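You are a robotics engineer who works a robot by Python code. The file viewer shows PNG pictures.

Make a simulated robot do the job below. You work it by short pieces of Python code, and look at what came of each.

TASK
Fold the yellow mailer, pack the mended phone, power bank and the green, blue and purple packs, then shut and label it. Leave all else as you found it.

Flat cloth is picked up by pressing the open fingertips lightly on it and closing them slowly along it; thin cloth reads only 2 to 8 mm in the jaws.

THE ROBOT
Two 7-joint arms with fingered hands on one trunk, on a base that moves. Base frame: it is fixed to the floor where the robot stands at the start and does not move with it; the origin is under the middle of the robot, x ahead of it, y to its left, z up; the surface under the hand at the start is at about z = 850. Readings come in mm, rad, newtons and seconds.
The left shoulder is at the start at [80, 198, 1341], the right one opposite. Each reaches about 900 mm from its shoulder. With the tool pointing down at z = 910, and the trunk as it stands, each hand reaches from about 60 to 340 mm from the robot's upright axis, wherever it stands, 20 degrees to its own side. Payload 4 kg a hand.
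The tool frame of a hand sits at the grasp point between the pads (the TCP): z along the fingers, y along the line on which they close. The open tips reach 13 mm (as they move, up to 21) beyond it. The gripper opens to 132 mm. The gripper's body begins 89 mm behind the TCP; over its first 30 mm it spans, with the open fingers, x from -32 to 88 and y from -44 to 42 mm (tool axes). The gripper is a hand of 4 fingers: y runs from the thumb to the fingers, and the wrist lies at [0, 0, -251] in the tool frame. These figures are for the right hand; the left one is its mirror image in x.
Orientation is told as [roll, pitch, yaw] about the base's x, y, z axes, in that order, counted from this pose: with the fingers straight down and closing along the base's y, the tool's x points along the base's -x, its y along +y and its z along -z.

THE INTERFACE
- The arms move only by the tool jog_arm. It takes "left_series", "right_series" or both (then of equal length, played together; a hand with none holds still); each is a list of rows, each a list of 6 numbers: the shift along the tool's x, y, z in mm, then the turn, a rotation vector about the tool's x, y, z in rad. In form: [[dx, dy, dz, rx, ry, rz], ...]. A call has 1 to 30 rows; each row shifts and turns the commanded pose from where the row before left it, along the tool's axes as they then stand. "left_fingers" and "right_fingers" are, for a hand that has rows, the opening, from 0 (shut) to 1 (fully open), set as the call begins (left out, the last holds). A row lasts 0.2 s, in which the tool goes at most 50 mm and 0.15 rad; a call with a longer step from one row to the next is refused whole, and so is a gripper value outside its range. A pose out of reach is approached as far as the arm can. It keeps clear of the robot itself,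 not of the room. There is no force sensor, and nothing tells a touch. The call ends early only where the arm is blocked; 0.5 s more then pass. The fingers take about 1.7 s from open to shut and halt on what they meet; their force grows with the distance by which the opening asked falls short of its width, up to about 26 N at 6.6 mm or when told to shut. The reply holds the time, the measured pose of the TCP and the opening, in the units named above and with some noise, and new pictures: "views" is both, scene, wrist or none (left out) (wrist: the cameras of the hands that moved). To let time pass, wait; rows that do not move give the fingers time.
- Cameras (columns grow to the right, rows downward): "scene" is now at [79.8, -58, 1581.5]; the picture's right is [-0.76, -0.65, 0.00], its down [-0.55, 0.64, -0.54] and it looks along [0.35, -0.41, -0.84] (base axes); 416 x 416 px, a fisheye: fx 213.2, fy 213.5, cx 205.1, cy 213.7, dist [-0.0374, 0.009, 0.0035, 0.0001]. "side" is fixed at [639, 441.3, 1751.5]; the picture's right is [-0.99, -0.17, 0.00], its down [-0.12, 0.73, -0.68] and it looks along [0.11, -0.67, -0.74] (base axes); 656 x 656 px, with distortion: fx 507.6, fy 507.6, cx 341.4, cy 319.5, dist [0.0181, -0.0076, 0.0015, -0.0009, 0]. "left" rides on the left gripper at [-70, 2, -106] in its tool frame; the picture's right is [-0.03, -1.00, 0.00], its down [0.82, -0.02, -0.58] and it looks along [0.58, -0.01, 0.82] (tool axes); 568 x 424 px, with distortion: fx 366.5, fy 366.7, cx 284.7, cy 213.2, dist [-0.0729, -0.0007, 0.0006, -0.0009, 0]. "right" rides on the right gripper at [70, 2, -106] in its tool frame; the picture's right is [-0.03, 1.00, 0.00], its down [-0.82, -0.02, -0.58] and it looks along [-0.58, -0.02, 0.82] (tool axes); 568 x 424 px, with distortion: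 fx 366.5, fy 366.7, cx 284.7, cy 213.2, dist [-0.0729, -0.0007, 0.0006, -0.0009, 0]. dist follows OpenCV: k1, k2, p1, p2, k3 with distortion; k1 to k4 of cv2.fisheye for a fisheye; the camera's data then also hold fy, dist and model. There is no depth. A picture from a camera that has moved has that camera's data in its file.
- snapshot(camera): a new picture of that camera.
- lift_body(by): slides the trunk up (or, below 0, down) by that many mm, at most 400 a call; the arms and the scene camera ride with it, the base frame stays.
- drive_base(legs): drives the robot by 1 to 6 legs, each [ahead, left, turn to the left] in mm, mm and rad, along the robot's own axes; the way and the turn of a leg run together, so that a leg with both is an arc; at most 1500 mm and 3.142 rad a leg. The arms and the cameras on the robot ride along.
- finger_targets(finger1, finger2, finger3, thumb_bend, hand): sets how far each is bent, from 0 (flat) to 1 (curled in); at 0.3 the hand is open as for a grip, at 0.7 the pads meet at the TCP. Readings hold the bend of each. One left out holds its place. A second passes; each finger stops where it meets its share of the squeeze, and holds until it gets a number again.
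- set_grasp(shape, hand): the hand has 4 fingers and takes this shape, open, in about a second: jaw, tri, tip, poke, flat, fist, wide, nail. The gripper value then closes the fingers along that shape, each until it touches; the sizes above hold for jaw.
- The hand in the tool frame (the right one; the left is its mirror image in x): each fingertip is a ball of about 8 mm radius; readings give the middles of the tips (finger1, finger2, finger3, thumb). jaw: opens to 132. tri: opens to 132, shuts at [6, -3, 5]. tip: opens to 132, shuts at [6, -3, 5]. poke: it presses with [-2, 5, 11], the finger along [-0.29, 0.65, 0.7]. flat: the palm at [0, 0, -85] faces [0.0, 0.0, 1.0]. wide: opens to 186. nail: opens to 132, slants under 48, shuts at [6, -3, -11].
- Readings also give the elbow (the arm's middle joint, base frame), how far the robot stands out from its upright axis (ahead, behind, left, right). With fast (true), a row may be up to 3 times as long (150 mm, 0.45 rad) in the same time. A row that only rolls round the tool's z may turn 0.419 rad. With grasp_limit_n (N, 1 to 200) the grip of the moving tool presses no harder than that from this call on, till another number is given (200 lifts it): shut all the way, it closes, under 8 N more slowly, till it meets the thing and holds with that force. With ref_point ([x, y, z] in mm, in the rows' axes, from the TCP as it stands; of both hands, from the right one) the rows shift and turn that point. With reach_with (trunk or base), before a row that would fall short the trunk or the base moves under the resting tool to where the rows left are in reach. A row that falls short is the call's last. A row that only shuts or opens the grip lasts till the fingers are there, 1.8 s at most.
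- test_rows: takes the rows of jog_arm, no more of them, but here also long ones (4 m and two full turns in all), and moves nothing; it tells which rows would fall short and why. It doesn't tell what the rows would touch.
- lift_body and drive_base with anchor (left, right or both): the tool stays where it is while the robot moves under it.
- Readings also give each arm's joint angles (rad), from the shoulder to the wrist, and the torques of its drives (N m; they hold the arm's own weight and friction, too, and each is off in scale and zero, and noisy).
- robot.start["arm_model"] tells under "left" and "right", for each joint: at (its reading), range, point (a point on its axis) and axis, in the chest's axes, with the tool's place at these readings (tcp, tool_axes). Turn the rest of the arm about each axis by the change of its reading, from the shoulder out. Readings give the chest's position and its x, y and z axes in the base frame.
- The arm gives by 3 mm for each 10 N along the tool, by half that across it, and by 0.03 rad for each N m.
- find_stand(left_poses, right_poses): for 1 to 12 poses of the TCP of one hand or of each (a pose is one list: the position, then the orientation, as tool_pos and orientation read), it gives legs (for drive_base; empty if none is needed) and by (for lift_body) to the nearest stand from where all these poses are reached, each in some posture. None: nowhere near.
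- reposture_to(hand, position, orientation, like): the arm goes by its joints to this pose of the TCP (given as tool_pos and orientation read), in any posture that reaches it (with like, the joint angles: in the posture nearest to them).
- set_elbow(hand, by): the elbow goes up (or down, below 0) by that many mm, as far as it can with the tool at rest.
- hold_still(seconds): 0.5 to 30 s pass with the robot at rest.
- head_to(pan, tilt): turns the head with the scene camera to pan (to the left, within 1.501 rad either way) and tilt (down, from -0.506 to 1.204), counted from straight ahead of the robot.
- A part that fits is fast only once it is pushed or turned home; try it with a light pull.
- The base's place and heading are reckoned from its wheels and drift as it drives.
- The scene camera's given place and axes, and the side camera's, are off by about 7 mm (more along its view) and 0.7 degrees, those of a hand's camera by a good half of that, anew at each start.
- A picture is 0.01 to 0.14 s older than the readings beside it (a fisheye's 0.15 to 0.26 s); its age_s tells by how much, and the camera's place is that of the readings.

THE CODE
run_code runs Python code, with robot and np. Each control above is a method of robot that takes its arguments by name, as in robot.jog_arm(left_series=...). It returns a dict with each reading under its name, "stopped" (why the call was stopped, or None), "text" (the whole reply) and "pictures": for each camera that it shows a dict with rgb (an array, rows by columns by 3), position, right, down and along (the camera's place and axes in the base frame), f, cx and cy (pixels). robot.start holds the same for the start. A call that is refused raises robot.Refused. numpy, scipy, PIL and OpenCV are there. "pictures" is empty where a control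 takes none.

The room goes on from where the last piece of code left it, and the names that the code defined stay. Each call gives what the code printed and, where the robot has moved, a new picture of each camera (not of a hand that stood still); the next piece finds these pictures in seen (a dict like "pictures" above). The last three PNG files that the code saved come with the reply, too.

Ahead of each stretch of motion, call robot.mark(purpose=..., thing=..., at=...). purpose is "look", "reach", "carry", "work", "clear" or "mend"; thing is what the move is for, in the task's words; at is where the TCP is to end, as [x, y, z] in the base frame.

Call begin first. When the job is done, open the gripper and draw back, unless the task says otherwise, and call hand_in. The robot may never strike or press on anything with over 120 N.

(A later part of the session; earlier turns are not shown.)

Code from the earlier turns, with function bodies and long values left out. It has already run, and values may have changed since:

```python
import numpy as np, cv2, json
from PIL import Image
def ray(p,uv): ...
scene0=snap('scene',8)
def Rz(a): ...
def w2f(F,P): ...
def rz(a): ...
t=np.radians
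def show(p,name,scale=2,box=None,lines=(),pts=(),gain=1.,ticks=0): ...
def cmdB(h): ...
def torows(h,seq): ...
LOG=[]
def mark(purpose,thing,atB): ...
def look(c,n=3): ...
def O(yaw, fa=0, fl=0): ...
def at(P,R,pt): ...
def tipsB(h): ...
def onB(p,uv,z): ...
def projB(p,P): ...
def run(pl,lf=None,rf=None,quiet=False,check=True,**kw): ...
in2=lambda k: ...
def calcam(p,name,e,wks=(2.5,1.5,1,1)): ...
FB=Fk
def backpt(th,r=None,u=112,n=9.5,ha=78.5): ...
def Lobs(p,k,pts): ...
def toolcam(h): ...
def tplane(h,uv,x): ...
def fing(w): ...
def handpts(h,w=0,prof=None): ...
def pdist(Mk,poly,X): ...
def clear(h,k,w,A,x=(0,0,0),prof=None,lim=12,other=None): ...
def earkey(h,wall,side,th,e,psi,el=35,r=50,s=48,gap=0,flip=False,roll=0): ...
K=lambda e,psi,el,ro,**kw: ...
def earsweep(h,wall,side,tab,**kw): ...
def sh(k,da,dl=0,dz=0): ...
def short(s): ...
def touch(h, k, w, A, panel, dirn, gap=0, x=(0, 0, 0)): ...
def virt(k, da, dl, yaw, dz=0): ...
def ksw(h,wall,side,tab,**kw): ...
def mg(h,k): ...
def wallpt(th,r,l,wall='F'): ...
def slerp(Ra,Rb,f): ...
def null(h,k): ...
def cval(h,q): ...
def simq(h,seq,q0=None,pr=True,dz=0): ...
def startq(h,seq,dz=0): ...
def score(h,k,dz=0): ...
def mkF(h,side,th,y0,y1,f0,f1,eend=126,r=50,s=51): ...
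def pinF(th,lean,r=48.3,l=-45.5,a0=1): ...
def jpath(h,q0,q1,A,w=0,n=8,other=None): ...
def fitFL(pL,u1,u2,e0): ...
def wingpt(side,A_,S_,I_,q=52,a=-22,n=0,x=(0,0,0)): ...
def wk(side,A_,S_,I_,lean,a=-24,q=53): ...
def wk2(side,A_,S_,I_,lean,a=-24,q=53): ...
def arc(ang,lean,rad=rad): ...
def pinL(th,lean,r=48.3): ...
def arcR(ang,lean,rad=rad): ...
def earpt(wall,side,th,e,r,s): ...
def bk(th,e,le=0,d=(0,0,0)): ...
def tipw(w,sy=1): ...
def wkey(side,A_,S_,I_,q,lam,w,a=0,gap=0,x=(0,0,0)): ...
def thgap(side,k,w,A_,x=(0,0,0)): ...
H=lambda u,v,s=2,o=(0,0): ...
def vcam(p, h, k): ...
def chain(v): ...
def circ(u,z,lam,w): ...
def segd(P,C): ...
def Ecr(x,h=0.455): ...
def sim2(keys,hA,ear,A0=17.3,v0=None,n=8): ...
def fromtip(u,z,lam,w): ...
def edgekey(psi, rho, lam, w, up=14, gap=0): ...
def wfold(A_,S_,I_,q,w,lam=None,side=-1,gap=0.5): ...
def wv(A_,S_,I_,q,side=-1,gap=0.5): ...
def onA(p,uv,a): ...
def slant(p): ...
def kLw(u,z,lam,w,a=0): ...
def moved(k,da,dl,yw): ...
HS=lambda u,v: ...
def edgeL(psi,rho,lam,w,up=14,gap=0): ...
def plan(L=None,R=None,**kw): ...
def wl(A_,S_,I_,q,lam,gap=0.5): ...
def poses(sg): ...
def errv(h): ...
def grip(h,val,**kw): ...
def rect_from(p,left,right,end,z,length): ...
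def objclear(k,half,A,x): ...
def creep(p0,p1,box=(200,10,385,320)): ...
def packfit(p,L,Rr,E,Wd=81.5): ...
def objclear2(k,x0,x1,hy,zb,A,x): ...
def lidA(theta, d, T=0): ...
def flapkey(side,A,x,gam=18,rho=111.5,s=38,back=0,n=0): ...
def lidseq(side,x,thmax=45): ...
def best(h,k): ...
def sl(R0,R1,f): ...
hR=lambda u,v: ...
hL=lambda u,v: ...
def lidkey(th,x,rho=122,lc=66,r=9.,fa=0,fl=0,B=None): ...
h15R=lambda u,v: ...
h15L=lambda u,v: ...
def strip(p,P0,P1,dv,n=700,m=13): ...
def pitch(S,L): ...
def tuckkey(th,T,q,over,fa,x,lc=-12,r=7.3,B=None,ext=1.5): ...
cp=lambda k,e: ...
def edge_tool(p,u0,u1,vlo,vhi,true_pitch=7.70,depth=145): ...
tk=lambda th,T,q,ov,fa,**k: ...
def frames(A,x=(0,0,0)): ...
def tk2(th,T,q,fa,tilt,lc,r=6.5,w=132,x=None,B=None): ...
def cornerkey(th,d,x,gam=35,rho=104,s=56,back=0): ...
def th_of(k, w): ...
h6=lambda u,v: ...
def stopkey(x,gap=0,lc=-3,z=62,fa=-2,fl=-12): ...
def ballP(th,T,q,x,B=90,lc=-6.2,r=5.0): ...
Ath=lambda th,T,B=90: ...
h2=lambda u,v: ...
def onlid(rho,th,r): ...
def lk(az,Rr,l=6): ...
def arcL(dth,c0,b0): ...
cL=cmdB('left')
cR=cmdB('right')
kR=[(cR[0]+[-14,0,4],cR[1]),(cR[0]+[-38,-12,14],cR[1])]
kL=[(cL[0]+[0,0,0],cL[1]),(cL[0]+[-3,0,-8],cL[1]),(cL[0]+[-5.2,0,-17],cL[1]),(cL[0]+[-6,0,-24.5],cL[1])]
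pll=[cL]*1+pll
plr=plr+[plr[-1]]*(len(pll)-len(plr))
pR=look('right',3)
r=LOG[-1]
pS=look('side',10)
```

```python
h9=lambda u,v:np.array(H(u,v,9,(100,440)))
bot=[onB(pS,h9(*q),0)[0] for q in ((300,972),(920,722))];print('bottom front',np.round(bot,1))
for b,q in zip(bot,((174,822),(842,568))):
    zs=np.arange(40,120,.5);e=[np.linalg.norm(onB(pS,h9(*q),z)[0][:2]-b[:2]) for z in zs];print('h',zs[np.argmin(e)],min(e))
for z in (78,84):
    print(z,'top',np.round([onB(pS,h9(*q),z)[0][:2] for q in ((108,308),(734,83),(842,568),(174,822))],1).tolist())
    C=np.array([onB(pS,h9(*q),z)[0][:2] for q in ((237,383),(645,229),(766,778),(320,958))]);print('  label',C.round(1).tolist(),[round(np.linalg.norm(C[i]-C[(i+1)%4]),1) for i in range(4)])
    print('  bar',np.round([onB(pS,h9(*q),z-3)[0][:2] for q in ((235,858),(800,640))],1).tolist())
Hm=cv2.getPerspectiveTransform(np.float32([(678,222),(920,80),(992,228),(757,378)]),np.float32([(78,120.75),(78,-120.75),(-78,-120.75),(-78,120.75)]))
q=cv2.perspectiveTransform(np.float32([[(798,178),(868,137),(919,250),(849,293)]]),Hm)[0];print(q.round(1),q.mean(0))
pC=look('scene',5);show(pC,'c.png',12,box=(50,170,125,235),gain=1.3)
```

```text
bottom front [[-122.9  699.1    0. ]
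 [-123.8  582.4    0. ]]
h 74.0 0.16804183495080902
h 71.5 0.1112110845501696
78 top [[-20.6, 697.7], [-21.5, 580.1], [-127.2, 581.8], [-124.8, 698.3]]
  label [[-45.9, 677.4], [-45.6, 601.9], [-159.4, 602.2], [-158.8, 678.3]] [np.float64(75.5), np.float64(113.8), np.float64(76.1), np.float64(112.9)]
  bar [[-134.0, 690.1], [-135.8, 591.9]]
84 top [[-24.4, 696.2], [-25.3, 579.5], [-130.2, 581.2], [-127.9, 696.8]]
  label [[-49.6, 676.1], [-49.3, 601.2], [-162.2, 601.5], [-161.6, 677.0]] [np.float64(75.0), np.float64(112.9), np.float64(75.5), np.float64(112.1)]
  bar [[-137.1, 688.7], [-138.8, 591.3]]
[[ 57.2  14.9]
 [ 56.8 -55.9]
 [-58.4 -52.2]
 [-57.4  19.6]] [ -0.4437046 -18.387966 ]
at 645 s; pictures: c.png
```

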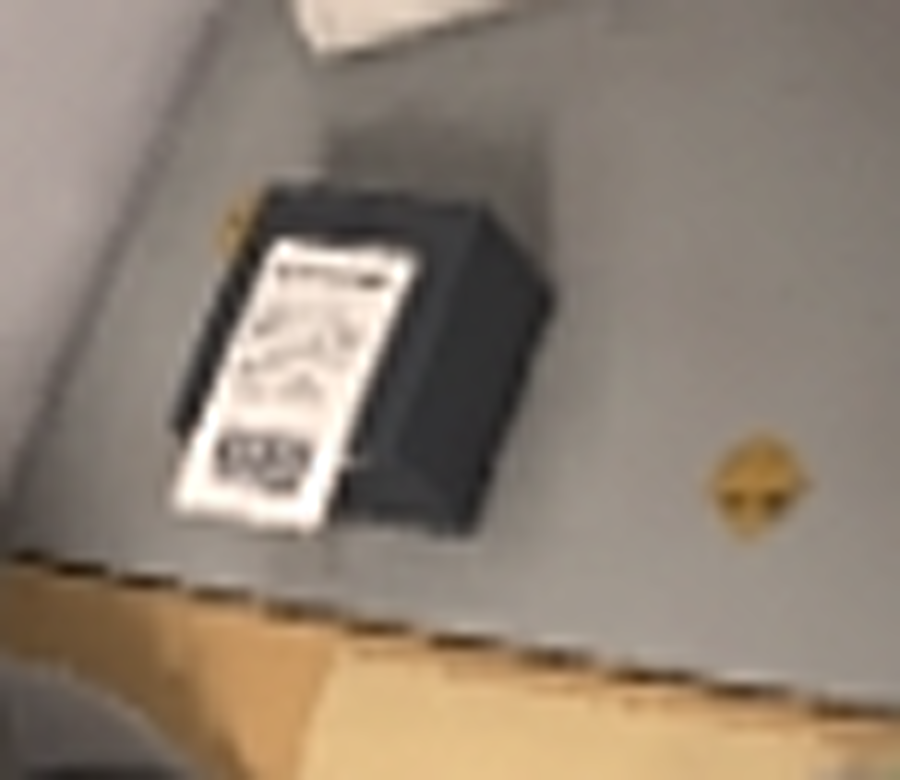

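```python
show(pS,'s.png',3,box=(0,440,400,656),gain=1.2,ticks=20)
show(pC,'c.png',5,box=(0,150,200,340),gain=1.5,ticks=20)
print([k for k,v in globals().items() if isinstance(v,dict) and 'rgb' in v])
print(list(robot.start['pictures'].keys()))
for z in (0,50,100,150,200): print(z,[onB(pS,uv,z)[0][:2].round(0).tolist() for uv in ((187,607),(0,607),(191,655))])
print([onB(pS,uv,0)[0][:2].round(0).tolist() for uv in ((45,600),(40,440),(378,477),(182,562),(236,625),(298,587),(326,516))])
```

```text
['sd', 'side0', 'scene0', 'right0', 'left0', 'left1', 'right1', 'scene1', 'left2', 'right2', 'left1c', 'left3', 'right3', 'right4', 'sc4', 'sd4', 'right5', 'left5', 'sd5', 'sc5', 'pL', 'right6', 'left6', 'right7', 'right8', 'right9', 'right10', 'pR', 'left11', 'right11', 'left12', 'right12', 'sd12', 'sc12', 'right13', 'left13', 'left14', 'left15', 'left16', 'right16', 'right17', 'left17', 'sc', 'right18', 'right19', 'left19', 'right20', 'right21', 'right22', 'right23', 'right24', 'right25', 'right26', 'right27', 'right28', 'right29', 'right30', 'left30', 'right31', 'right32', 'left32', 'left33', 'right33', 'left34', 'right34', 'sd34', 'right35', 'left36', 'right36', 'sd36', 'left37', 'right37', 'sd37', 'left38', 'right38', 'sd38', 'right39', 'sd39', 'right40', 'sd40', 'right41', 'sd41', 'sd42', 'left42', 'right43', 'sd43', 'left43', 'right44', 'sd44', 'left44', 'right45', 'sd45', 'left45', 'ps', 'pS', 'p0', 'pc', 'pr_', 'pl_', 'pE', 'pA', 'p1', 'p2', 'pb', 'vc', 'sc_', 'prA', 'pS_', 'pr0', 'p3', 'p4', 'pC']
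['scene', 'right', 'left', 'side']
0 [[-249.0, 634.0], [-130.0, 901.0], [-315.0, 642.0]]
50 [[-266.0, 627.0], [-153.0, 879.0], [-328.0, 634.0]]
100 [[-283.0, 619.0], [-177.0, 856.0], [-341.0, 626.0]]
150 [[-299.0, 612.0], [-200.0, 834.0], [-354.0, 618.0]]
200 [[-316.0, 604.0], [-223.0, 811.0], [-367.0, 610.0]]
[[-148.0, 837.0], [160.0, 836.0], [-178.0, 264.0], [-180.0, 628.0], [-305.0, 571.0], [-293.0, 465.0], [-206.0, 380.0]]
at 645 s; pictures: s.png, c.png
```

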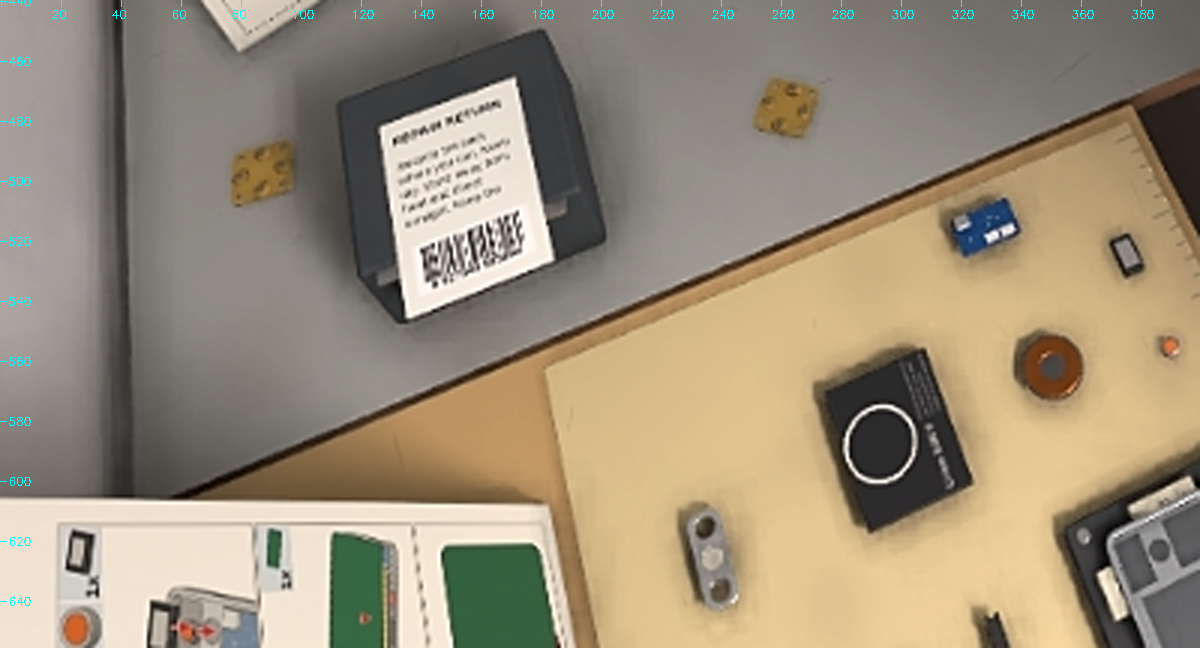

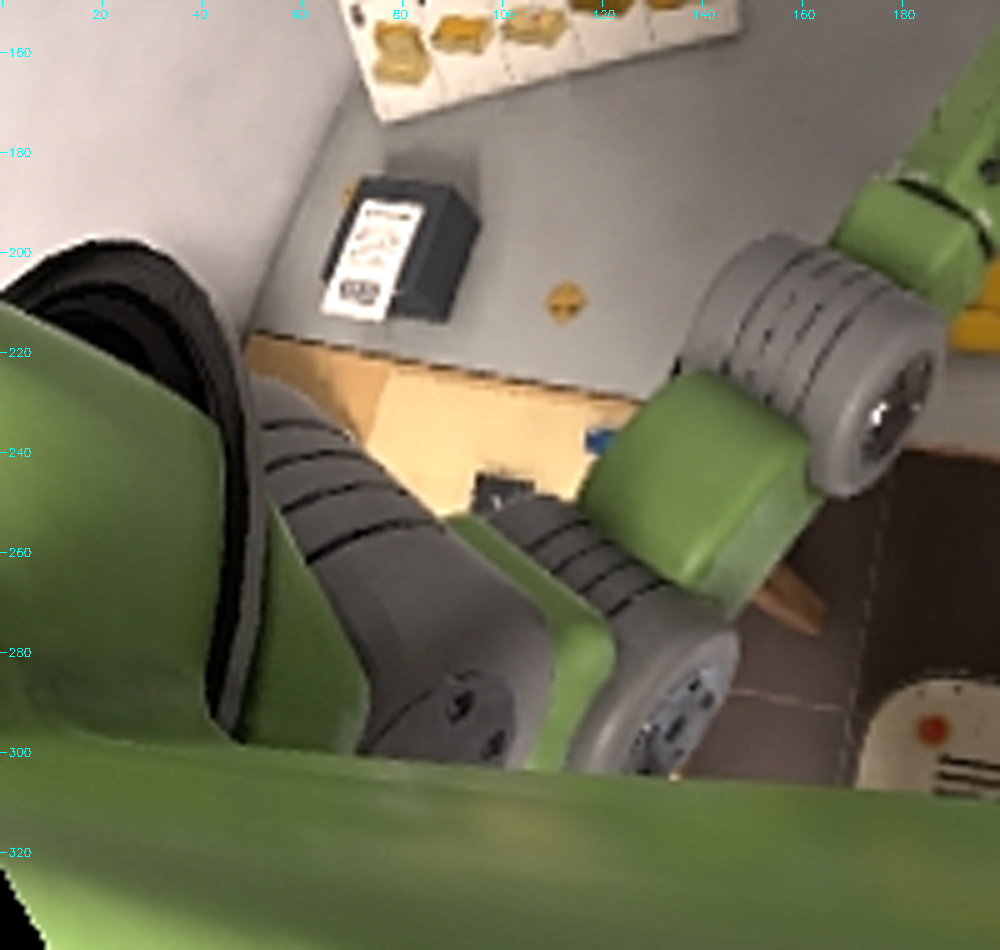

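```python
names=[k for k,v in globals().items() if isinstance(v,dict) and 'rgb' in v]
P0=np.array([-350,600,60.])
good=[]
for k in names:
    p=globals()[k]
    try:
        uv=projB(p,[P0])[0];h_,w_=p['rgb'].shape[:2];c=w2f(FB,p['position'])
        if np.isfinite(uv).all() and 0<uv[0]<w_ and 0<uv[1]<h_ and w_!=656: good.append(k);print(k,w_,c.round(0),uv.round(0))
    except Exception as e: pass
```

```text
scene0 416 [-429. -242.  732.] [ 23. 257.]
scene1 416 [-309.   45.  768.] [ 63. 282.]
sc4 416 [-310.   46.  766.] [ 63. 281.]
sc5 416 [-309.   47.  766.] [ 63. 281.]
sc12 416 [-309.   47.  770.] [ 63. 282.]
sc 416 [-308.   46.  768.] [ 63. 282.]
p0 416 [-429. -242.  732.] [ 23. 257.]
pc 416 [-305. -180.  764.] [ 28. 269.]
sc_ 416 [-392.   48.  766.] [ 67. 261.]
pC 416 [-426.    8.  801.] [ 67. 254.]
at 645 s; pictures: none, as the robot has not moved
```

```python
ims=[]
for k in ('scene0','scene1','sc4','sc12','sc_','pc'):
    p=globals()[k];L=projB(p,np.array([[-250,634,0],[-500,634,0],[-500,785,260],[-250,785,260],[-250,634,0.]]))
    ims.append(show(p,None,3.2,box=(0,190,170,350),lines=[L],gain=1.4))
Image.fromarray(np.vstack([np.hstack(ims[:3]),np.hstack(ims[3:])])).save('c.png')
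pR=look('right',2);print([(h,projB(p,[P0])[0].round(0)) for h,p in (('R',pR),)])
```

```text
[('R', array([nan, nan]))]
at 645 s; pictures: c.png
```

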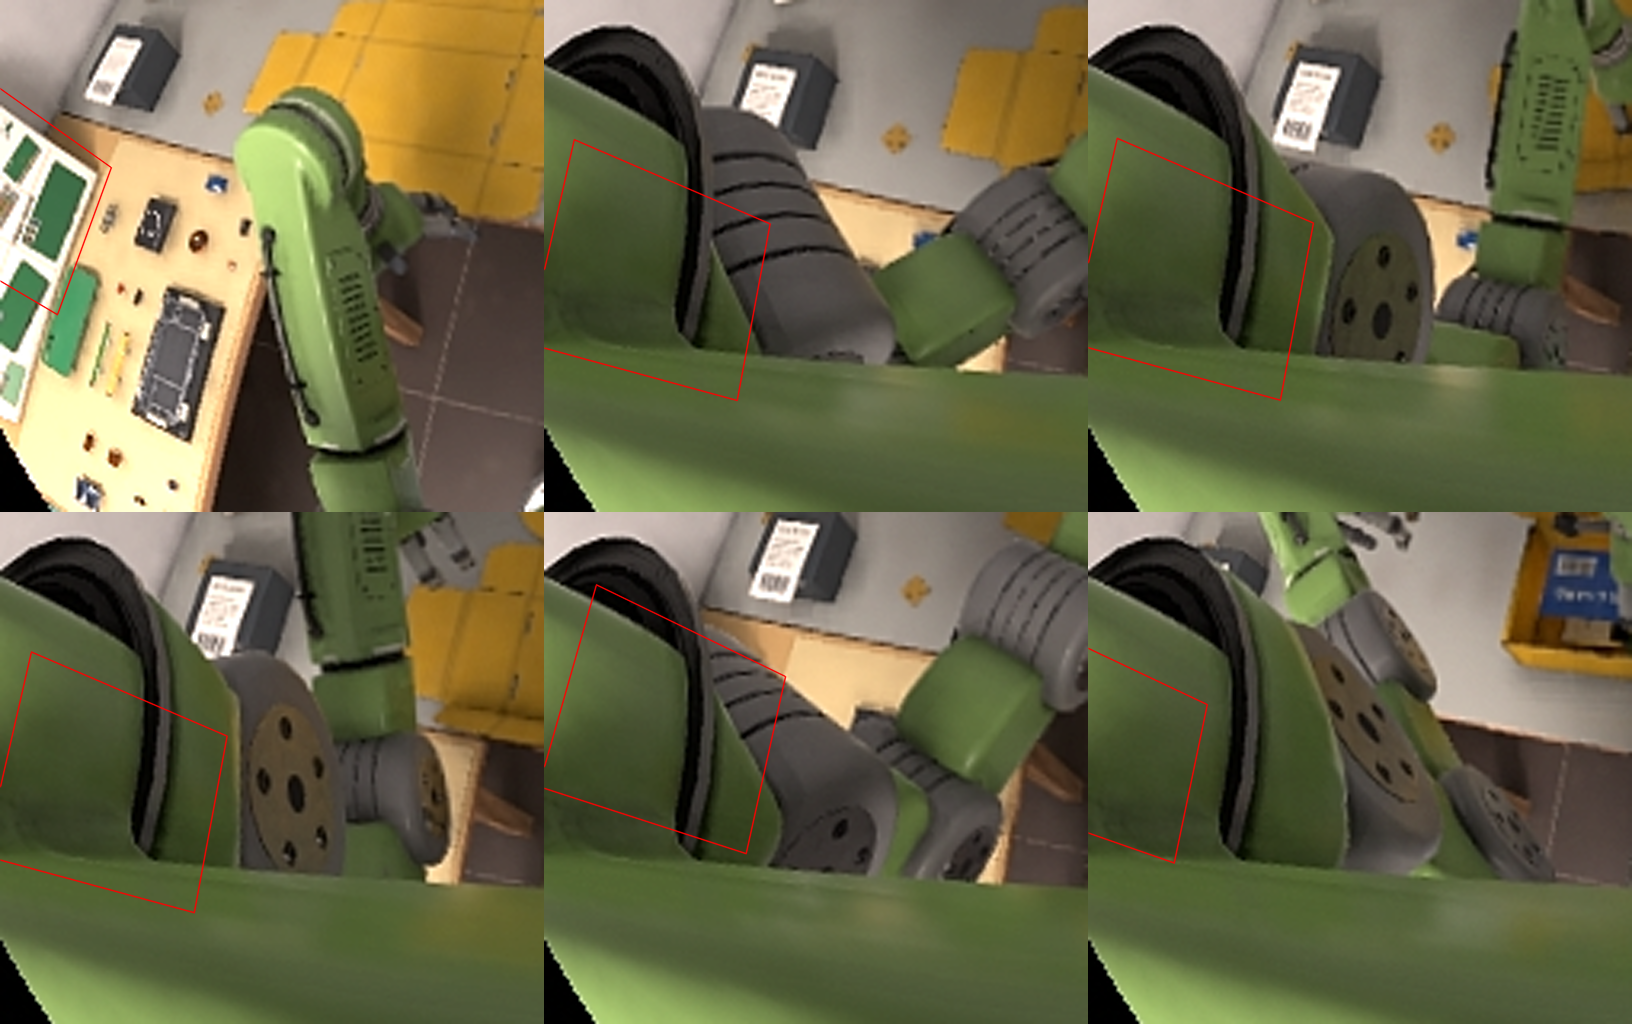

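```python
def plane_of(p,uv0,uv1):
    c=w2f(FB,p['position']);d0=ray(p,uv0)[0]@Rz(FB[1]);d1=ray(p,uv1)[0]@Rz(FB[1]);n=np.cross(d0,d1);n/=np.linalg.norm(n);return n,n@c
n1,d1=plane_of(pS,(187,607),(0,606));n2,d2=plane_of(scene0,H(104,172,3.2,(0,190)),H(2,101,3.2,(0,190)))
for z in (0,100,200): print(z,np.linalg.solve(np.array([n1[:2],n2[:2]]),[d1-n1[2]*z,d2+n2[0]*17-n2[2]*z]).round(0))
def Rlab(psi,al,roll=0):
    z=np.array([np.cos(t(al)),0,-np.sin(t(al))]);x=np.array([0,1.,0]);return rz(t(psi))@np.c_[x,np.cross(z,x),z]
def sheetclear(k,w):
    P,N=handpts('left',w);P=np.vstack([P,[50,0,-100,12]]);N=N+['block'];X=k[0]+P[:,:3]@k[1].T
    n=np.array([0,-0.866,0.5]);d=(X-[0,634,0])@n;da=np.maximum(0,X[:,0]+250);d=np.hypot(np.maximum(d,0),da)-P[:,3];i=d.argmin()
    zz=X[:,2]-P[:,3];j=zz.argmin();return 'sheet %s %.0f, table %s %.0f'%(N[i],d[i],N[j],zz[j])
for psi in (0,10,18):
  for al in (15,25,35):
    Rr=Rlab(psi,al);k1=at((-148,630,75),Rr,(0,0,5));k0=(k1[0]-45*Rr[:,2],Rr);k2=at((-52,-39,108),Rlab(psi+2,al+14),(0,0,5))
    b=[best('left',k) for k in (k0,k1,k2)]
    print(psi,al,' | '.join('%.2f %d %s'%(x[0],x[1],x[2].round(1)) for x in b[1:]),'pre %.2f'%b[0][0],sheetclear(k0,25),';',sheetclear(k1,25))
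```

```text
0 [-244.  645.]
100 [-243.  706.]
200 [-242.  767.]
0 15 0.37 227 [ 1.5  0.2  0.5  0.4  1.9 -1.6 -1.5] | 0.79 209 [-1.  -0.3  0.3  1.6 -0.6 -1.3  1.6] pre 0.27 sheet block 5, table f3.2 47 ; sheet block -1, table f3.2 35
0 25 0.40 208 [ 1.5  0.1  0.7  0.5  1.7 -1.6 -1.3] | 0.81 205 [-0.9 -0.3  0.4  1.7 -0.3 -1.5  1.4] pre 0.31 sheet f3.2 15, table f3.1 64 ; sheet block 9, table f3.1 45
0 35 0.45 197 [ 1.4 -0.   0.9  0.5  1.4 -1.6 -1.2] | 0.88 200 [-0.8 -0.3  0.4  1.7 -0.  -1.7  1.3] pre 0.37 sheet f3.1.75 24, table f3.0 76 ; sheet block 20, table f3.0 50
10 15 0.39 192 [ 1.5 -0.   0.7  0.5  1.8 -1.4 -1.5] | 0.85 209 [-1.  -0.3  0.4  1.5 -0.6 -1.6  1.8] pre 0.28 sheet f3.1.75 22, table f3.2 47 ; sheet block 15, table f3.2 35
10 25 0.42 177 [ 1.4 -0.1  0.9  0.5  1.6 -1.4 -1.3] | 0.88 206 [-0.9 -0.3  0.5  1.5 -0.3 -1.7  1.7] pre 0.32 sheet f3.1.75 30, table f3.1 64 ; sheet block 23, table f3.1 45
10 35 0.47 169 [ 1.4 -0.2  1.   0.5  1.4 -1.4 -1.1] | 0.93 201 [-0.9 -0.2  0.5  1.6 -0.1 -1.8  1.6] pre 0.39 sheet f3.1.5 38, table f3.0 76 ; sheet block 30, table f3.0 50
18 15 0.42 169 [ 1.4 -0.2  0.9  0.5  1.8 -1.2 -1.6] | 0.83 211 [-1.  -0.3  0.7  1.1 -0.5 -1.7  2. ] pre 0.31 sheet f3.1.75 33, table f3.2 47 ; sheet block 29, table f3.2 35
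18 25 0.46 155 [ 1.4 -0.3  1.   0.5  1.6 -1.2 -1.4] | 0.90 206 [-1.  -0.2  0.6  1.4 -0.3 -1.8  1.9] pre 0.35 sheet f3.1.5 41, table f3.1 64 ; sheet block 35, table f3.1 45
18 35 0.51 150 [ 1.4 -0.3  1.1  0.6  1.3 -1.2 -1.1] | 0.97 201 [-0.9 -0.2  0.6  1.4 -0.1 -1.9  1.8] pre 0.42 sheet f3.1.25 48, table f3.0 76 ; sheet block 41, table f3.0 50
at 645 s; pictures: none, as the robot has not moved
```

```python
pR0=look('right',4)
cL=cmdB('left')
mark('clear','yellow mailer lid',cL[0]+[0,0,22])
run(plan(L=[(cL[0]+[0,0,22],cL[1])],v=7))
pR=look('right',4);pS=look('side',4)
a=show(pR0,None,4,box=(180,170,500,320),gain=1.5);b=show(pR,None,4,box=(180,170,500,320),gain=1.5)
Image.fromarray(np.vstack([a,b])).save('r.png')
show(pS,'s.png',8,box=(380,310,490,420),gain=1.4)
```

```text
left at [ 22.2 -13.5 111.8] err [ 2.7 -1.3 -0.1] rot [ 0.002  0.005 -0.003] w 21.4 q [-0.37  0.16  1.01  0.5   0.77 -2.05 -0.46] chest 1420.3
at 646 s; pictures: scene, left, side, r.png, s.png
```

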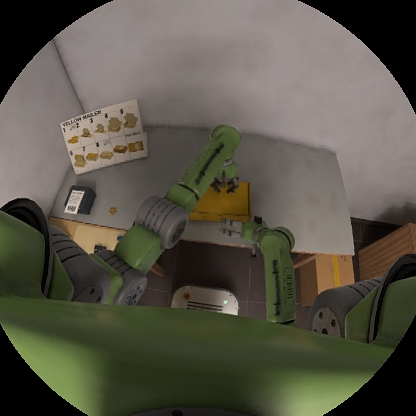

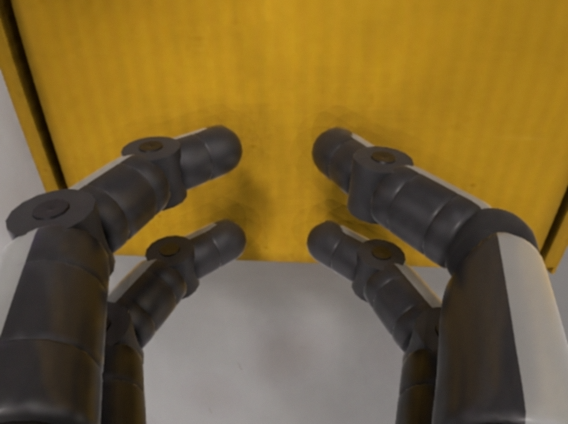

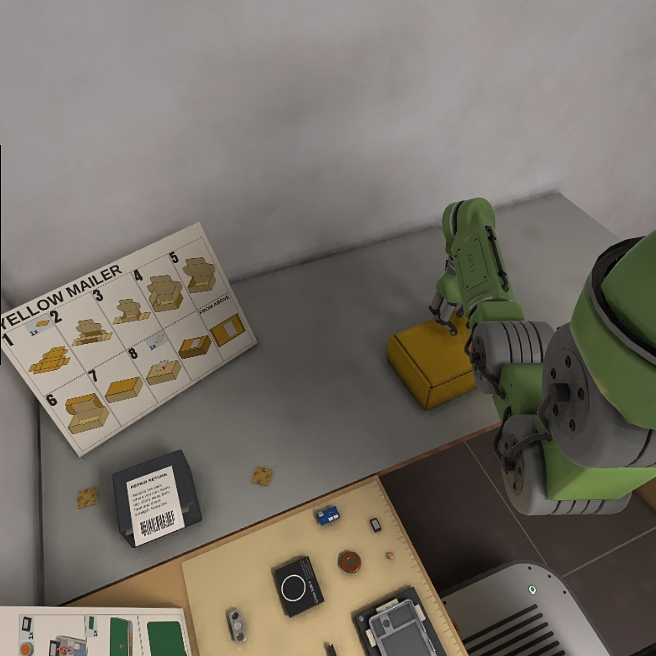

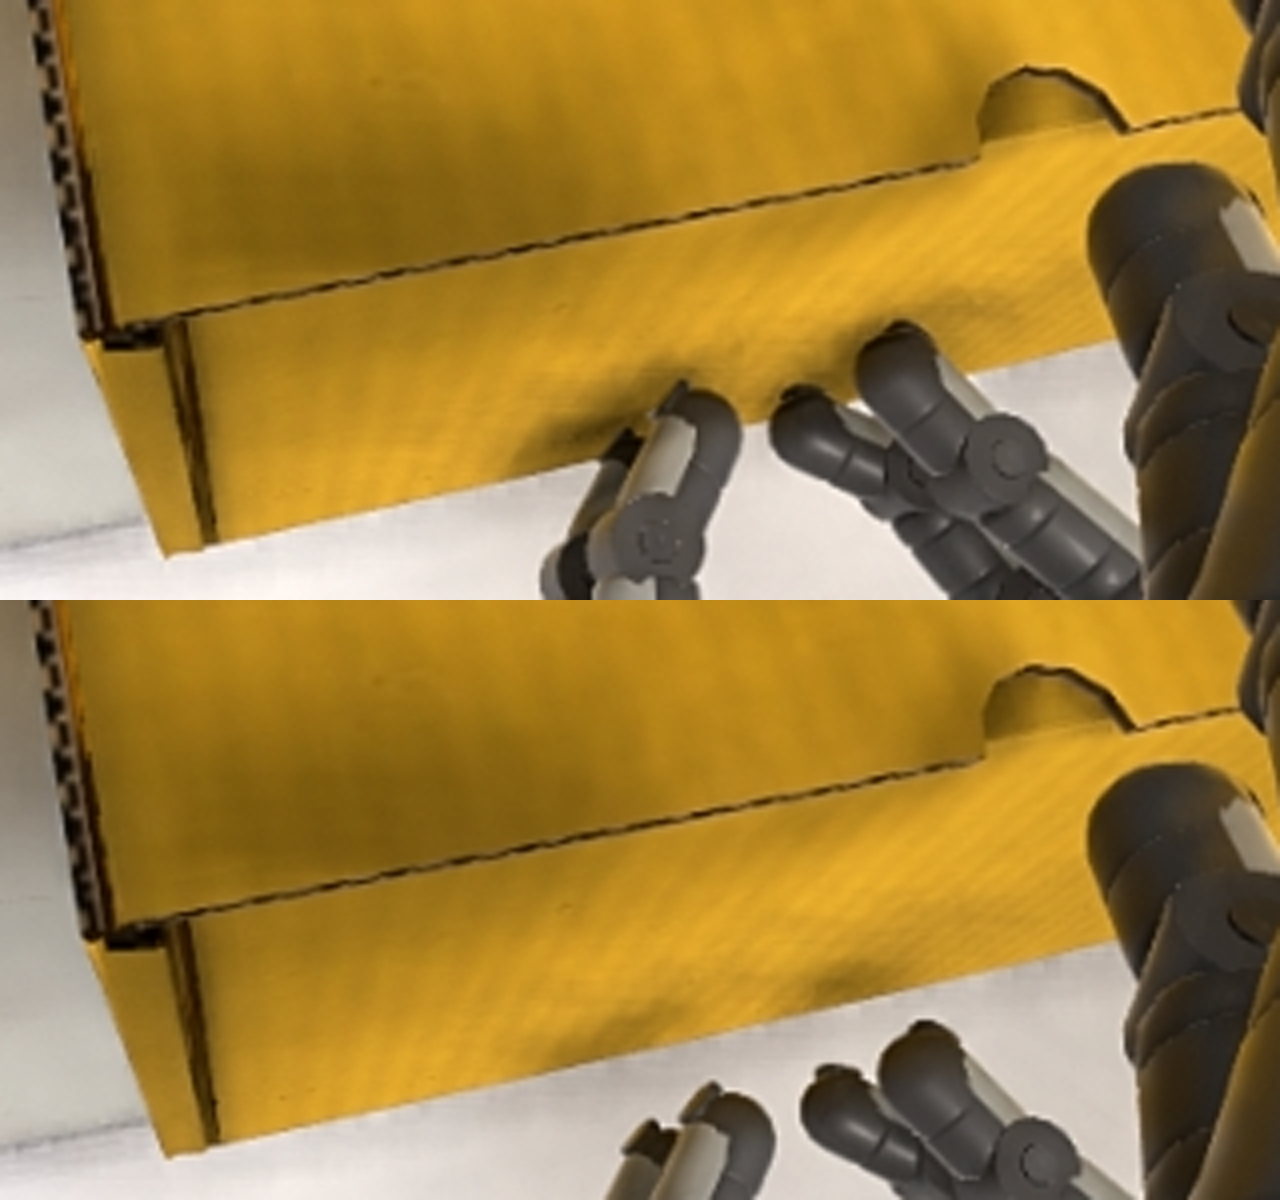

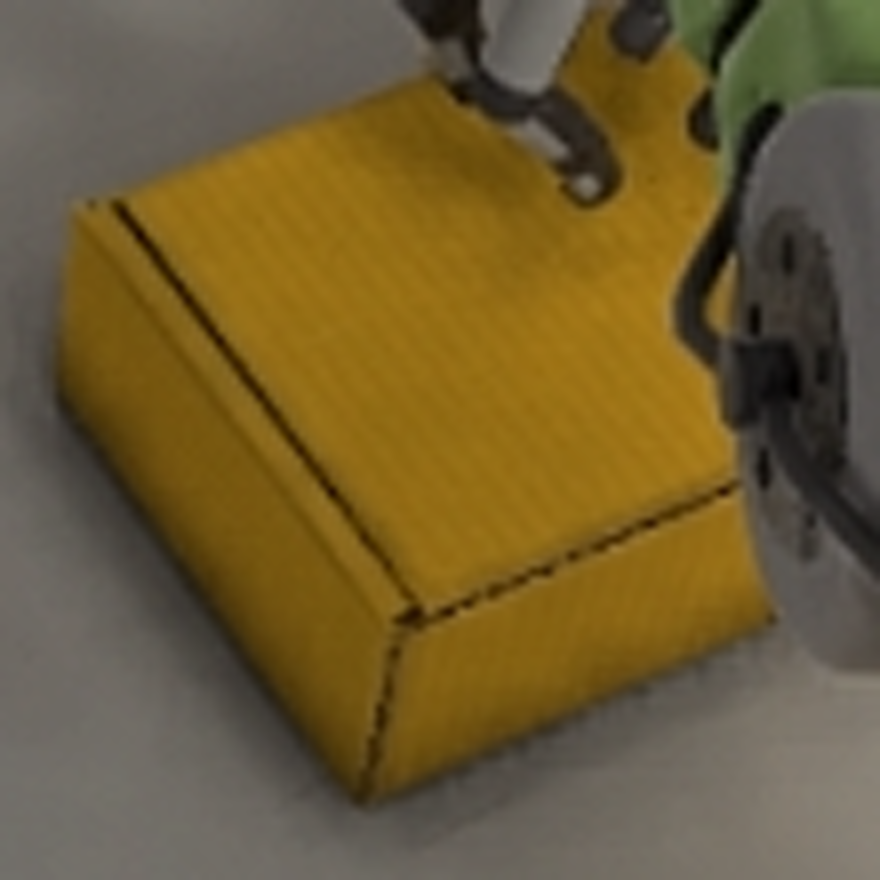

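```python
XB=np.array([-4.2,-8.8,2.2]);AC=Ath(90,90)
Rg=Rlab(10,15);kg=at((-148.5,628,75),Rg,(0,0,5));kp=(kg[0]-42*Rg[:,2]-[0,0,42*np.sin(t(15))*0.5],Rg)
cL=cmdB('left');cR=cmdB('right')
def wkey(W,f): Rr=sl(cL[1],Rg,f);return (np.array(W,float)+251*Rr[:,2],Rr)
plL=[wkey((5,130,385),0.08),wkey((-70,330,340),0.35),wkey((-230,490,260),0.68),wkey((-385,555,180),0.93),kp]
plR=[(np.array([-125,-150,120.]),O(0,30,12)),(np.array([-60,-170,165.]),O(1,15,6)),(np.array([25,-140,160.]),O(2,2,2))]
pll=plan(L=plL,v=38)['left'];plr=plan(R=plR,v=30)['right'];n=len(pll);plr=[cR]*3+plr;plr=plr+[plr[-1]]*(n-len(plr));print(n,len(plr))
def dispclear(k,w):
    P,N=handpts('left',w);X=k[0]+P[:,:3]@k[1].T;lo=np.array([-133,582,0]);hi=np.array([-18,699,75]);d=np.linalg.norm(np.maximum(0,np.maximum(lo-X,X-hi)),axis=1)-P[:,3];i=d.argmin();return 'disp %s %.0f'%(N[i],d[i])
for i,(kl,kr) in enumerate(zip(pll,plr)):
    print(i,kl[0].round(0),kr[0].round(0),sheetclear(kl,24),dispclear(kl,24),'|',clear('left',kl,24,AC,XB,lim=15),'|',clear('right',kr,max(30,132-15*i),AC,XB,lim=15,other=(kl,24)))
simq('left',pll+[kg]);simq('right',plr[:16]);
```

```text
21 21
0 [ 20.  -0. 116.] [-121.  -98.   82.] sheet th.1 628, table f3.0 101 disp th.2 532 |  | 
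1 [ 20.  32. 127.] [-121.  -98.   82.] sheet th.2 606, table th.0 112 disp f3.2 501 |  | 
2 [ 21.  69. 135.] [-121.  -98.   82.] sheet th.2 579, table th.0 119 disp f3.2 465 |  | 
3 [ 22. 105. 137.] [-122. -107.   87.] sheet th.2 550, table th.0 120 disp f3.2 428 |  | 
4 [ 25. 143. 135.] [-125. -130.  102.] sheet th.2 517, table th.0 115 disp f3.2 388 |  | 
5 [ 30. 180. 131.] [-125. -149.  118.] sheet th.2 486, table th.0 110 disp f3.2 349 |  | 
6 [ 35. 217. 127.] [-115. -159.  137.] sheet th.2 455, table th.0 104 disp f3.2 310 |  | 
7 [ 37. 254. 123.] [ -88. -167.  156.] sheet wrist 424, table th.0 98 disp f3.2 273 |  | 
8 [ 36. 289. 121.] [ -60. -170.  165.] sheet wrist 381, table th.0 95 disp f3.2 237 |  | 
9 [ 29. 325. 120.] [ -35. -167.  165.] sheet wrist 338, table th.0 92 disp f3.2 202 |  | 
10 [ 17. 360. 119.] [  -9. -158.  164.] sheet wrist 295, table th.0 90 disp f3.2 169 |  | 
11 [  3. 394. 118.] [  16. -145.  161.] sheet wrist 256, table th.0 88 disp f3.2 138 |  | 
12 [-14. 427. 117.] [  25. -140.  160.] sheet wrist 221, table th.0 86 disp f3.2 109 |  | 
13 [-31. 457. 115.] [  25. -140.  160.] sheet wrist 191, table th.0 84 disp f3.2 82 |  | 
14 [-52. 486. 113.] [  25. -140.  160.] sheet wrist 167, table th.1 81 disp f3.2 57 |  | 
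15 [-78. 512. 110.] [  25. -140.  160.] sheet body 141, table th.1 77 disp f3.2 34 |  | 
16 [-107.  538.  106.] [  25. -140.  160.] sheet body 113, table th.1 72 disp f3.1 14 |  | 
17 [-135.  564.  101.] [  25. -140.  160.] sheet block 83, table th.2 64 disp f3.0 1 |  | 
18 [-161.  589.   95.] [  25. -140.  160.] sheet block 57, table th.2 56 disp th.0 22 |  | 
19 [-185.  612.   85.] [  25. -140.  160.] sheet f3.2 29, table th.2 45 disp f1.0 40 |  | 
20 [-193.  620.   82.] [  25. -140.  160.] sheet f3.2 20, table th.2 41 disp f1.0 45 |  | 
left margin 0.51 0.53 0.47 0.44 0.43 0.46 0.50 0.54 0.58 0.59 0.62 0.64 0.67 0.71 0.76 0.65 0.55 0.45 0.36 0.30 0.27 0.38 
   body 204 196 188 178 166 157 150 145 141 135 131 129 129 133 138 142 149 159 170 183 187 195 
   end [ 1.49 -0.02  0.58  0.66  1.83 -1.45 -1.44]
right margin 0.29 0.29 0.29 0.26 0.22 0.19 0.23 0.34 0.41 0.38 0.42 0.48 0.51 0.51 0.51 0.51 
   body 129 129 129 125 114 109 109 117 131 147 167 186 193 193 193 193 
   end [-0.14 -0.04  1.14  0.76  0.87 -2.29 -0.65]
at 646 s; pictures: none, as the robot has not moved
```

```python
plL=[wkey((5,130,385),0.08),wkey((-80,330,355),0.35),wkey((-270,470,280),0.70),wkey((-425,520,195),0.95),(kp[0]+[-6,-12,6],kp[1]),kp]
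plR=[(np.array([-118,-104,135.]),O(0,27,10)),(np.array([-55,-115,165.]),O(1,13,5)),(np.array([25,-125,155.]),O(2,2,2))]
pll=plan(L=plL,v=40)['left'];plr=plan(R=plR,v=28)['right'];n=len(pll);plr=[cR]*3+plr;plr=plr+[plr[-1]]*(n-len(plr));print(n,len(plr))
for i,(kl,kr) in enumerate(zip(pll,plr)):
    if i>2: print(i,kl[0].round(0),kr[0].round(0),sheetclear(kl,24),dispclear(kl,24),'|',clear('right',kr,max(30,132-15*i),AC,XB,lim=15,other=(kl,24)))
print([clear('right',cR,w,AC,XB,lim=25) for w in (132,100,70,30)])
simq('left',pll+[kg]);simq('right',plr[:14]);
```

```text
21 21
3 [ 22. 112. 137.] [-120.  -99.   93.] sheet th.2 544, table th.0 119 disp f3.2 421 | 
4 [ 24. 152. 137.] [-119. -101.  120.] sheet th.2 510, table th.0 117 disp f3.2 380 | 
5 [ 26. 191. 137.] [-116. -105.  140.] sheet th.2 477, table th.0 116 disp f3.2 339 | 
6 [ 27. 229. 137.] [ -94. -109.  155.] sheet th.2 447, table th.0 114 disp f3.2 301 | 
7 [ 28. 265. 137.] [ -63. -114.  164.] sheet wrist 414, table th.0 112 disp f3.2 266 | 
8 [ 24. 297. 138.] [ -36. -118.  165.] sheet wrist 375, table th.0 111 disp f3.2 234 | 
9 [ 13. 327. 138.] [  -9. -121.  163.] sheet wrist 336, table th.0 110 disp f3.2 206 | 
10 [ -4. 357. 139.] [  16. -124.  158.] sheet wrist 300, table th.0 110 disp f3.2 179 | 
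11 [-24. 385. 140.] [  25. -125.  155.] sheet wrist 268, table th.0 110 disp f3.2 155 | 
12 [-46. 413. 140.] [  25. -125.  155.] sheet wrist 241, table th.0 110 disp f3.2 132 | 
13 [-67. 440. 141.] [  25. -125.  155.] sheet body 219, table th.0 110 disp f3.2 109 | 
14 [-96. 466. 139.] [  25. -125.  155.] sheet body 190, table th.1 106 disp f3.1.75 89 | 
15 [-132.  491.  134.] [  25. -125.  155.] sheet f3.2 160, table th.1 100 disp f3.0.75 72 | 
16 [-165.  516.  127.] [  25. -125.  155.] sheet f3.2 129, table th.2 91 disp f3.0 59 | 
17 [-186.  544.  119.] [  25. -125.  155.] sheet f3.2 101, table th.2 81 disp f3.0 57 | 
18 [-196.  578.  105.] [  25. -125.  155.] sheet f3.1.75 67, table th.2 64 disp th.0 57 | 
19 [-199.  610.   87.] [  25. -125.  155.] sheet f3.1.75 31, table f3.2 46 disp f1.0 53 | 
20 [-193.  620.   82.] [  25. -125.  155.] sheet f3.2 20, table f3.2 41 disp f1.0 45 | 
['', 'AR:f3.0 16.5, eFR:f3.0 18.9, F:f3.0 19.2, SR:f3.0 21.0', 'AR:f3.0 10.4, F:f3.0 11.5, eFR:f3.0 12.4, SR:f3.0 15.1, IR:f3.0 17.7, Lid:f3.0 18.9, T:f3.0 20.8', 'F:f3.0 13.0, T:f3.0 15.5, AR:f3.0 16.3, Lid:f3.0 16.8, eFR:f3.0 17.2, IR:f3.0 17.6, SR:f3.0 17.8']
left margin 0.51 0.52 0.46 0.42 0.42 0.42 0.43 0.46 0.48 0.51 0.52 0.54 0.55 0.54 0.54 0.51 0.38 0.30 0.27 0.26 0.27 0.38 
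   body 203 196 187 175 162 150 140 134 127 119 111 106 103 105 108 115 127 140 159 178 186 194 
   end [ 1.49 -0.02  0.61  0.63  1.83 -1.45 -1.45]
right margin 0.29 0.29 0.29 0.28 0.27 0.28 0.38 0.44 0.42 0.47 0.54 0.55 0.55 0.55 
   body 129 129 129 131 136 139 141 149 159 174 189 196 196 196 
   end [-0.17 -0.01  1.07  0.81  0.88 -2.31 -0.61]
at 646 s; pictures: none, as the robot has not moved
```

```python
plL=[wkey((10,130,378),0.08),wkey((-60,350,345),0.35),wkey((-260,510,280),0.68),wkey((-420,548,200),0.93),(kp[0]+[-6,-10,7],kp[1]),kp]
pll=plan(L=plL,v=40)['left'];plr=plan(R=plR,v=28)['right'];n=len(pll);plr=[cR]*3+plr;plr=plr+[plr[-1]]*(n-len(plr));print(n,len(plr))
for i,kl in enumerate(pll):
    if i>11: print(i,kl[0].round(0),sheetclear(kl,24),dispclear(kl,24))
o=simq('left',pll+[kg]);print(robot.test_rows(left_series=torows('left',pll),right_series=torows('right',plr))['text'][:120])
```

```text
21 21
12 [-28. 437. 135.] sheet wrist 220, table th.0 104 disp f3.2 107
13 [-53. 466. 135.] sheet wrist 193, table th.0 105 disp f3.2 84
14 [-79. 492. 135.] sheet body 170, table th.1 104 disp f3.2 65
15 [-112.  514.  132.] sheet body 143, table th.1 99 disp f3.1 49
16 [-146.  535.  128.] sheet f3.2 117, table th.1 94 disp f3.0 39
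17 [-174.  557.  122.] sheet f3.2 90, table th.2 85 disp f3.0 45
18 [-191.  584.  110.] sheet f3.2 63, table th.2 71 disp th.0 53
19 [-199.  611.   88.] sheet f3.1.75 30, table f3.2 47 disp f1.0 54
20 [-193.  620.   82.] sheet f3.2 20, table f3.2 41 disp f1.0 45
left margin 0.49 0.52 0.46 0.43 0.42 0.43 0.44 0.48 0.49 0.50 0.51 0.53 0.54 0.58 0.60 0.56 0.44 0.34 0.28 0.26 0.27 0.38 
   body 204 197 189 179 168 160 154 151 147 140 133 127 124 125 128 130 138 147 161 179 185 193 
   end [ 1.49 -0.03  0.64  0.59  1.83 -1.45 -1.46]
every row is in reach
left fingertips at the last pose, as now bent (base frame): [[929.0, 178.0, 949.0], [955.0, 203.0,
at 646 s; pictures: scene, side
```

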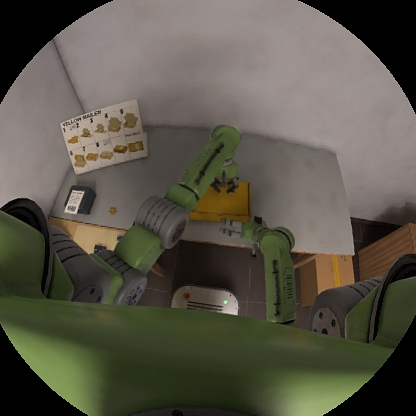

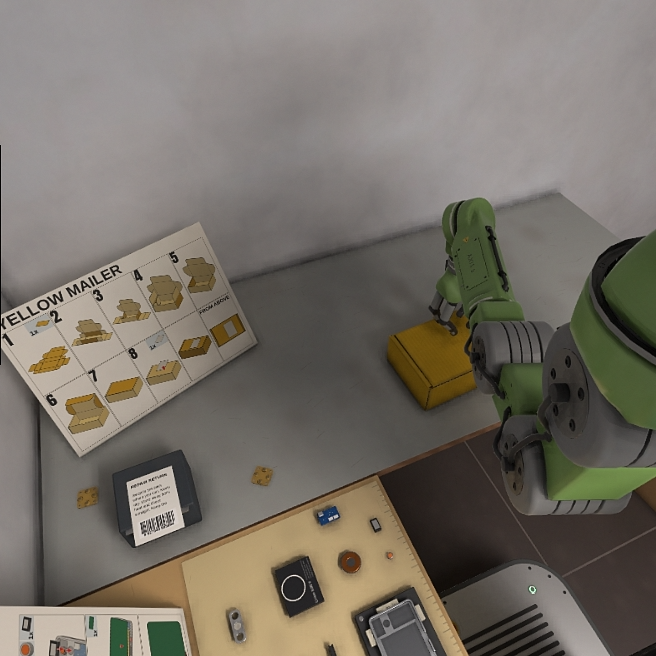

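```python
kw=(np.array([-192,588,104.]),Rg)
plL2=plL[:4]+[kw]
pll=plan(L=plL2,v=40)['left'];n=len(pll);plr=([cR]*3+plan(R=plR,v=28)['right']);plr=plr+[plr[-1]]*(n-len(plr))
print([dispclear(k,24) for k in pll[-7:]],min(x[1] for x in simq('left',pll,pr=False)))
mark('reach','label',kg[0])
run({'left':pll,'right':plr},lf=26/132,rf=30/132,grasp_limit_n=200)
pL1=look('left',5);pS=look('side',4);pR=look('right',4)
LAB=np.array([(-44,678,75),(-44,602,75),(-157.5,602,75),(-157.5,678,75),(-44,678,75.)])
show(pL1,'l.png',2,lines=[projB(pL1,LAB),projB(pL1,np.array([(-123.5,582,0),(-123.5,582,74),(-123.5,699,74),(-123.5,699,0),(-123.5,582,0),(-18,581,0),(-18,581,74),(-123.5,582,74)]))],gain=1.2)
```

```text
['disp f3.2 77', 'disp f3.1.75 58', 'disp f3.0.5 42', 'disp f3.0 39', 'disp f3.0 50', 'disp th.0 52', 'disp th.0 50'] 124.32149647955593
left at [-193.1  586.6  103.8] err [-1.1 -1.4 -0.2] rot [ 0.005  0.005 -0.002] w 27.0 q [ 1.59 -0.32  0.83  0.81  1.82 -1.59 -1.31] chest 1419.9
right at [  25.5 -125.8  153.3] err [ 0.5 -0.8 -1.7] rot [-0.001 -0.003 -0.005] w 29.7 q [-0.16 -0.03  1.1   0.78  0.86 -2.28 -0.63] chest 1419.9
at 651 s; pictures: scene, right, left, side, l.png
```

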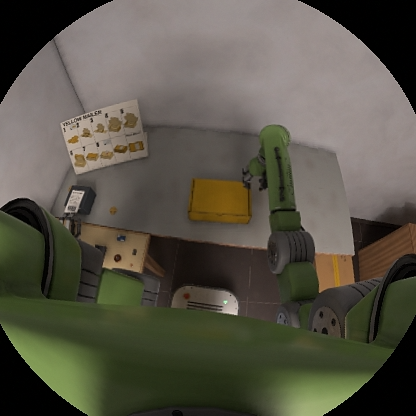

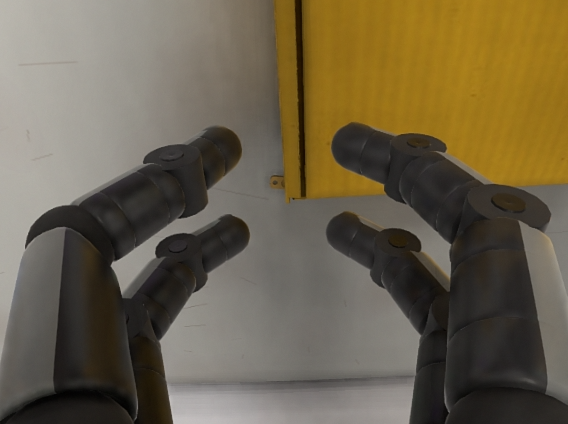

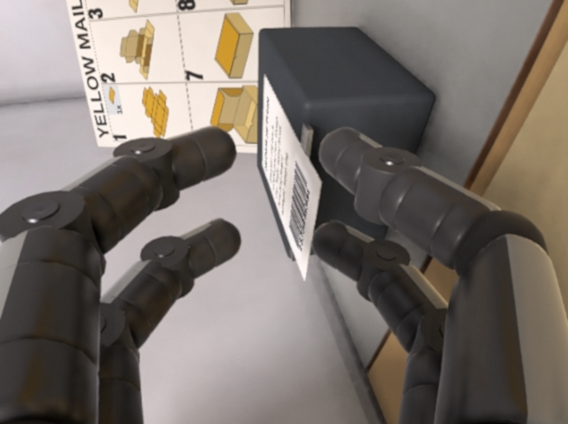

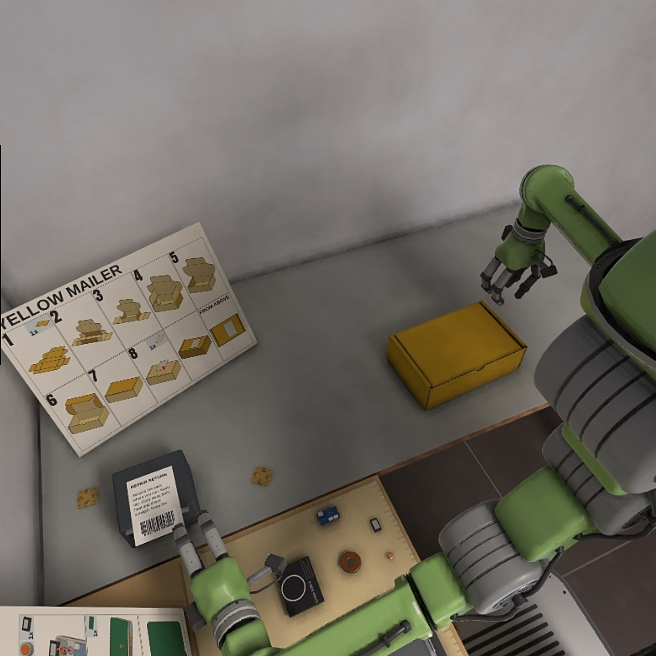

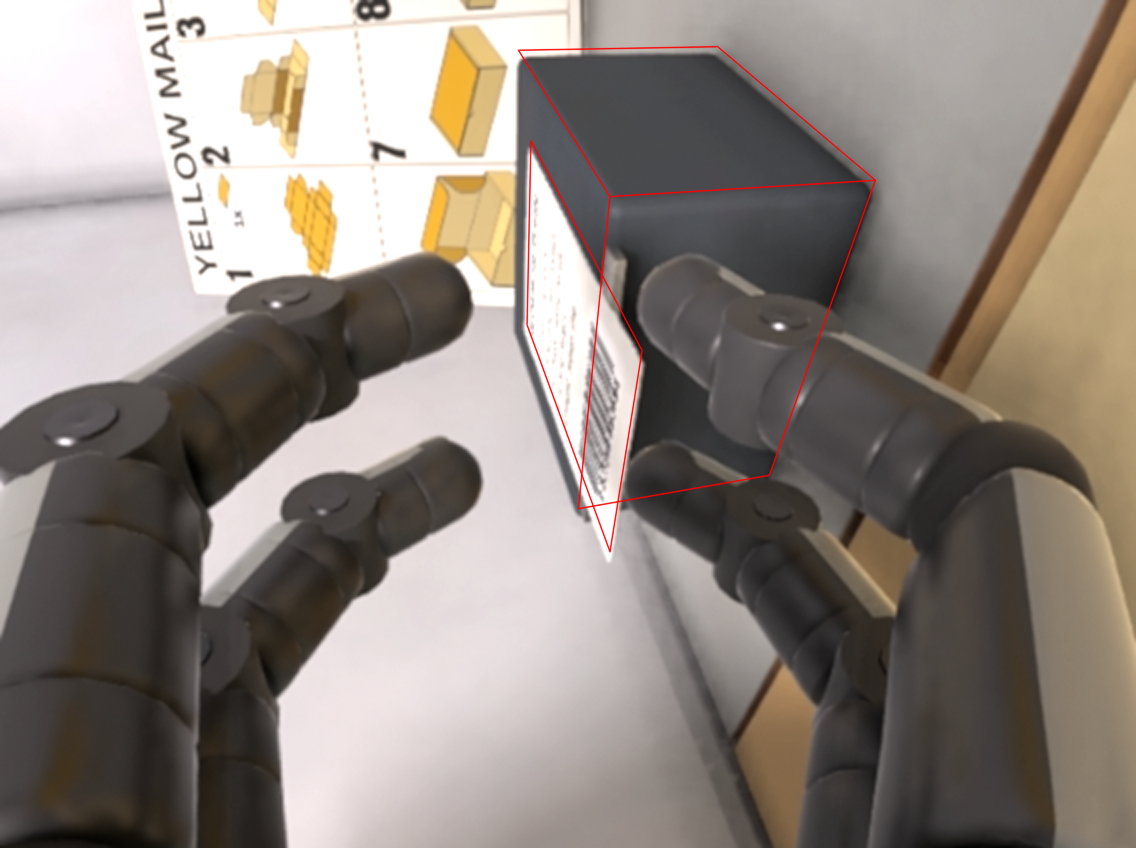

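```python
kp2=(kg[0]+[-30,-3,3],Rg)
print(sheetclear(kp2,26),dispclear(kp2,26))
run(plan(L=[(np.array([-190,610,88.]),Rg),kp2],v=14))
pL2=look('left',6);pS=look('side',4)
a=show(pL1,None,5,box=(245,60,345,290),gain=1.1,ticks=20);b=show(pL2,None,5,box=(235,40,335,270),lines=[],gain=1.1,ticks=20);c=show(pL2,None,5,box=(235,40,335,270),lines=[projB(pL2,LAB)],gain=1.1)
Image.fromarray(np.hstack([a,b,c])).save('l.png')
```

```text
sheet f3.2 16, table f3.2 38 disp f1.0 36
left at [-180.9  622.5   79.8] err [ 2.3 -1.6  0.5] rot [ 0.004  0.005 -0.006] w 27.0 q [ 1.56 -0.09  0.67  0.64  1.83 -1.54 -1.41] chest 1421.0
at 653 s; pictures: scene, left, side, l.png
```

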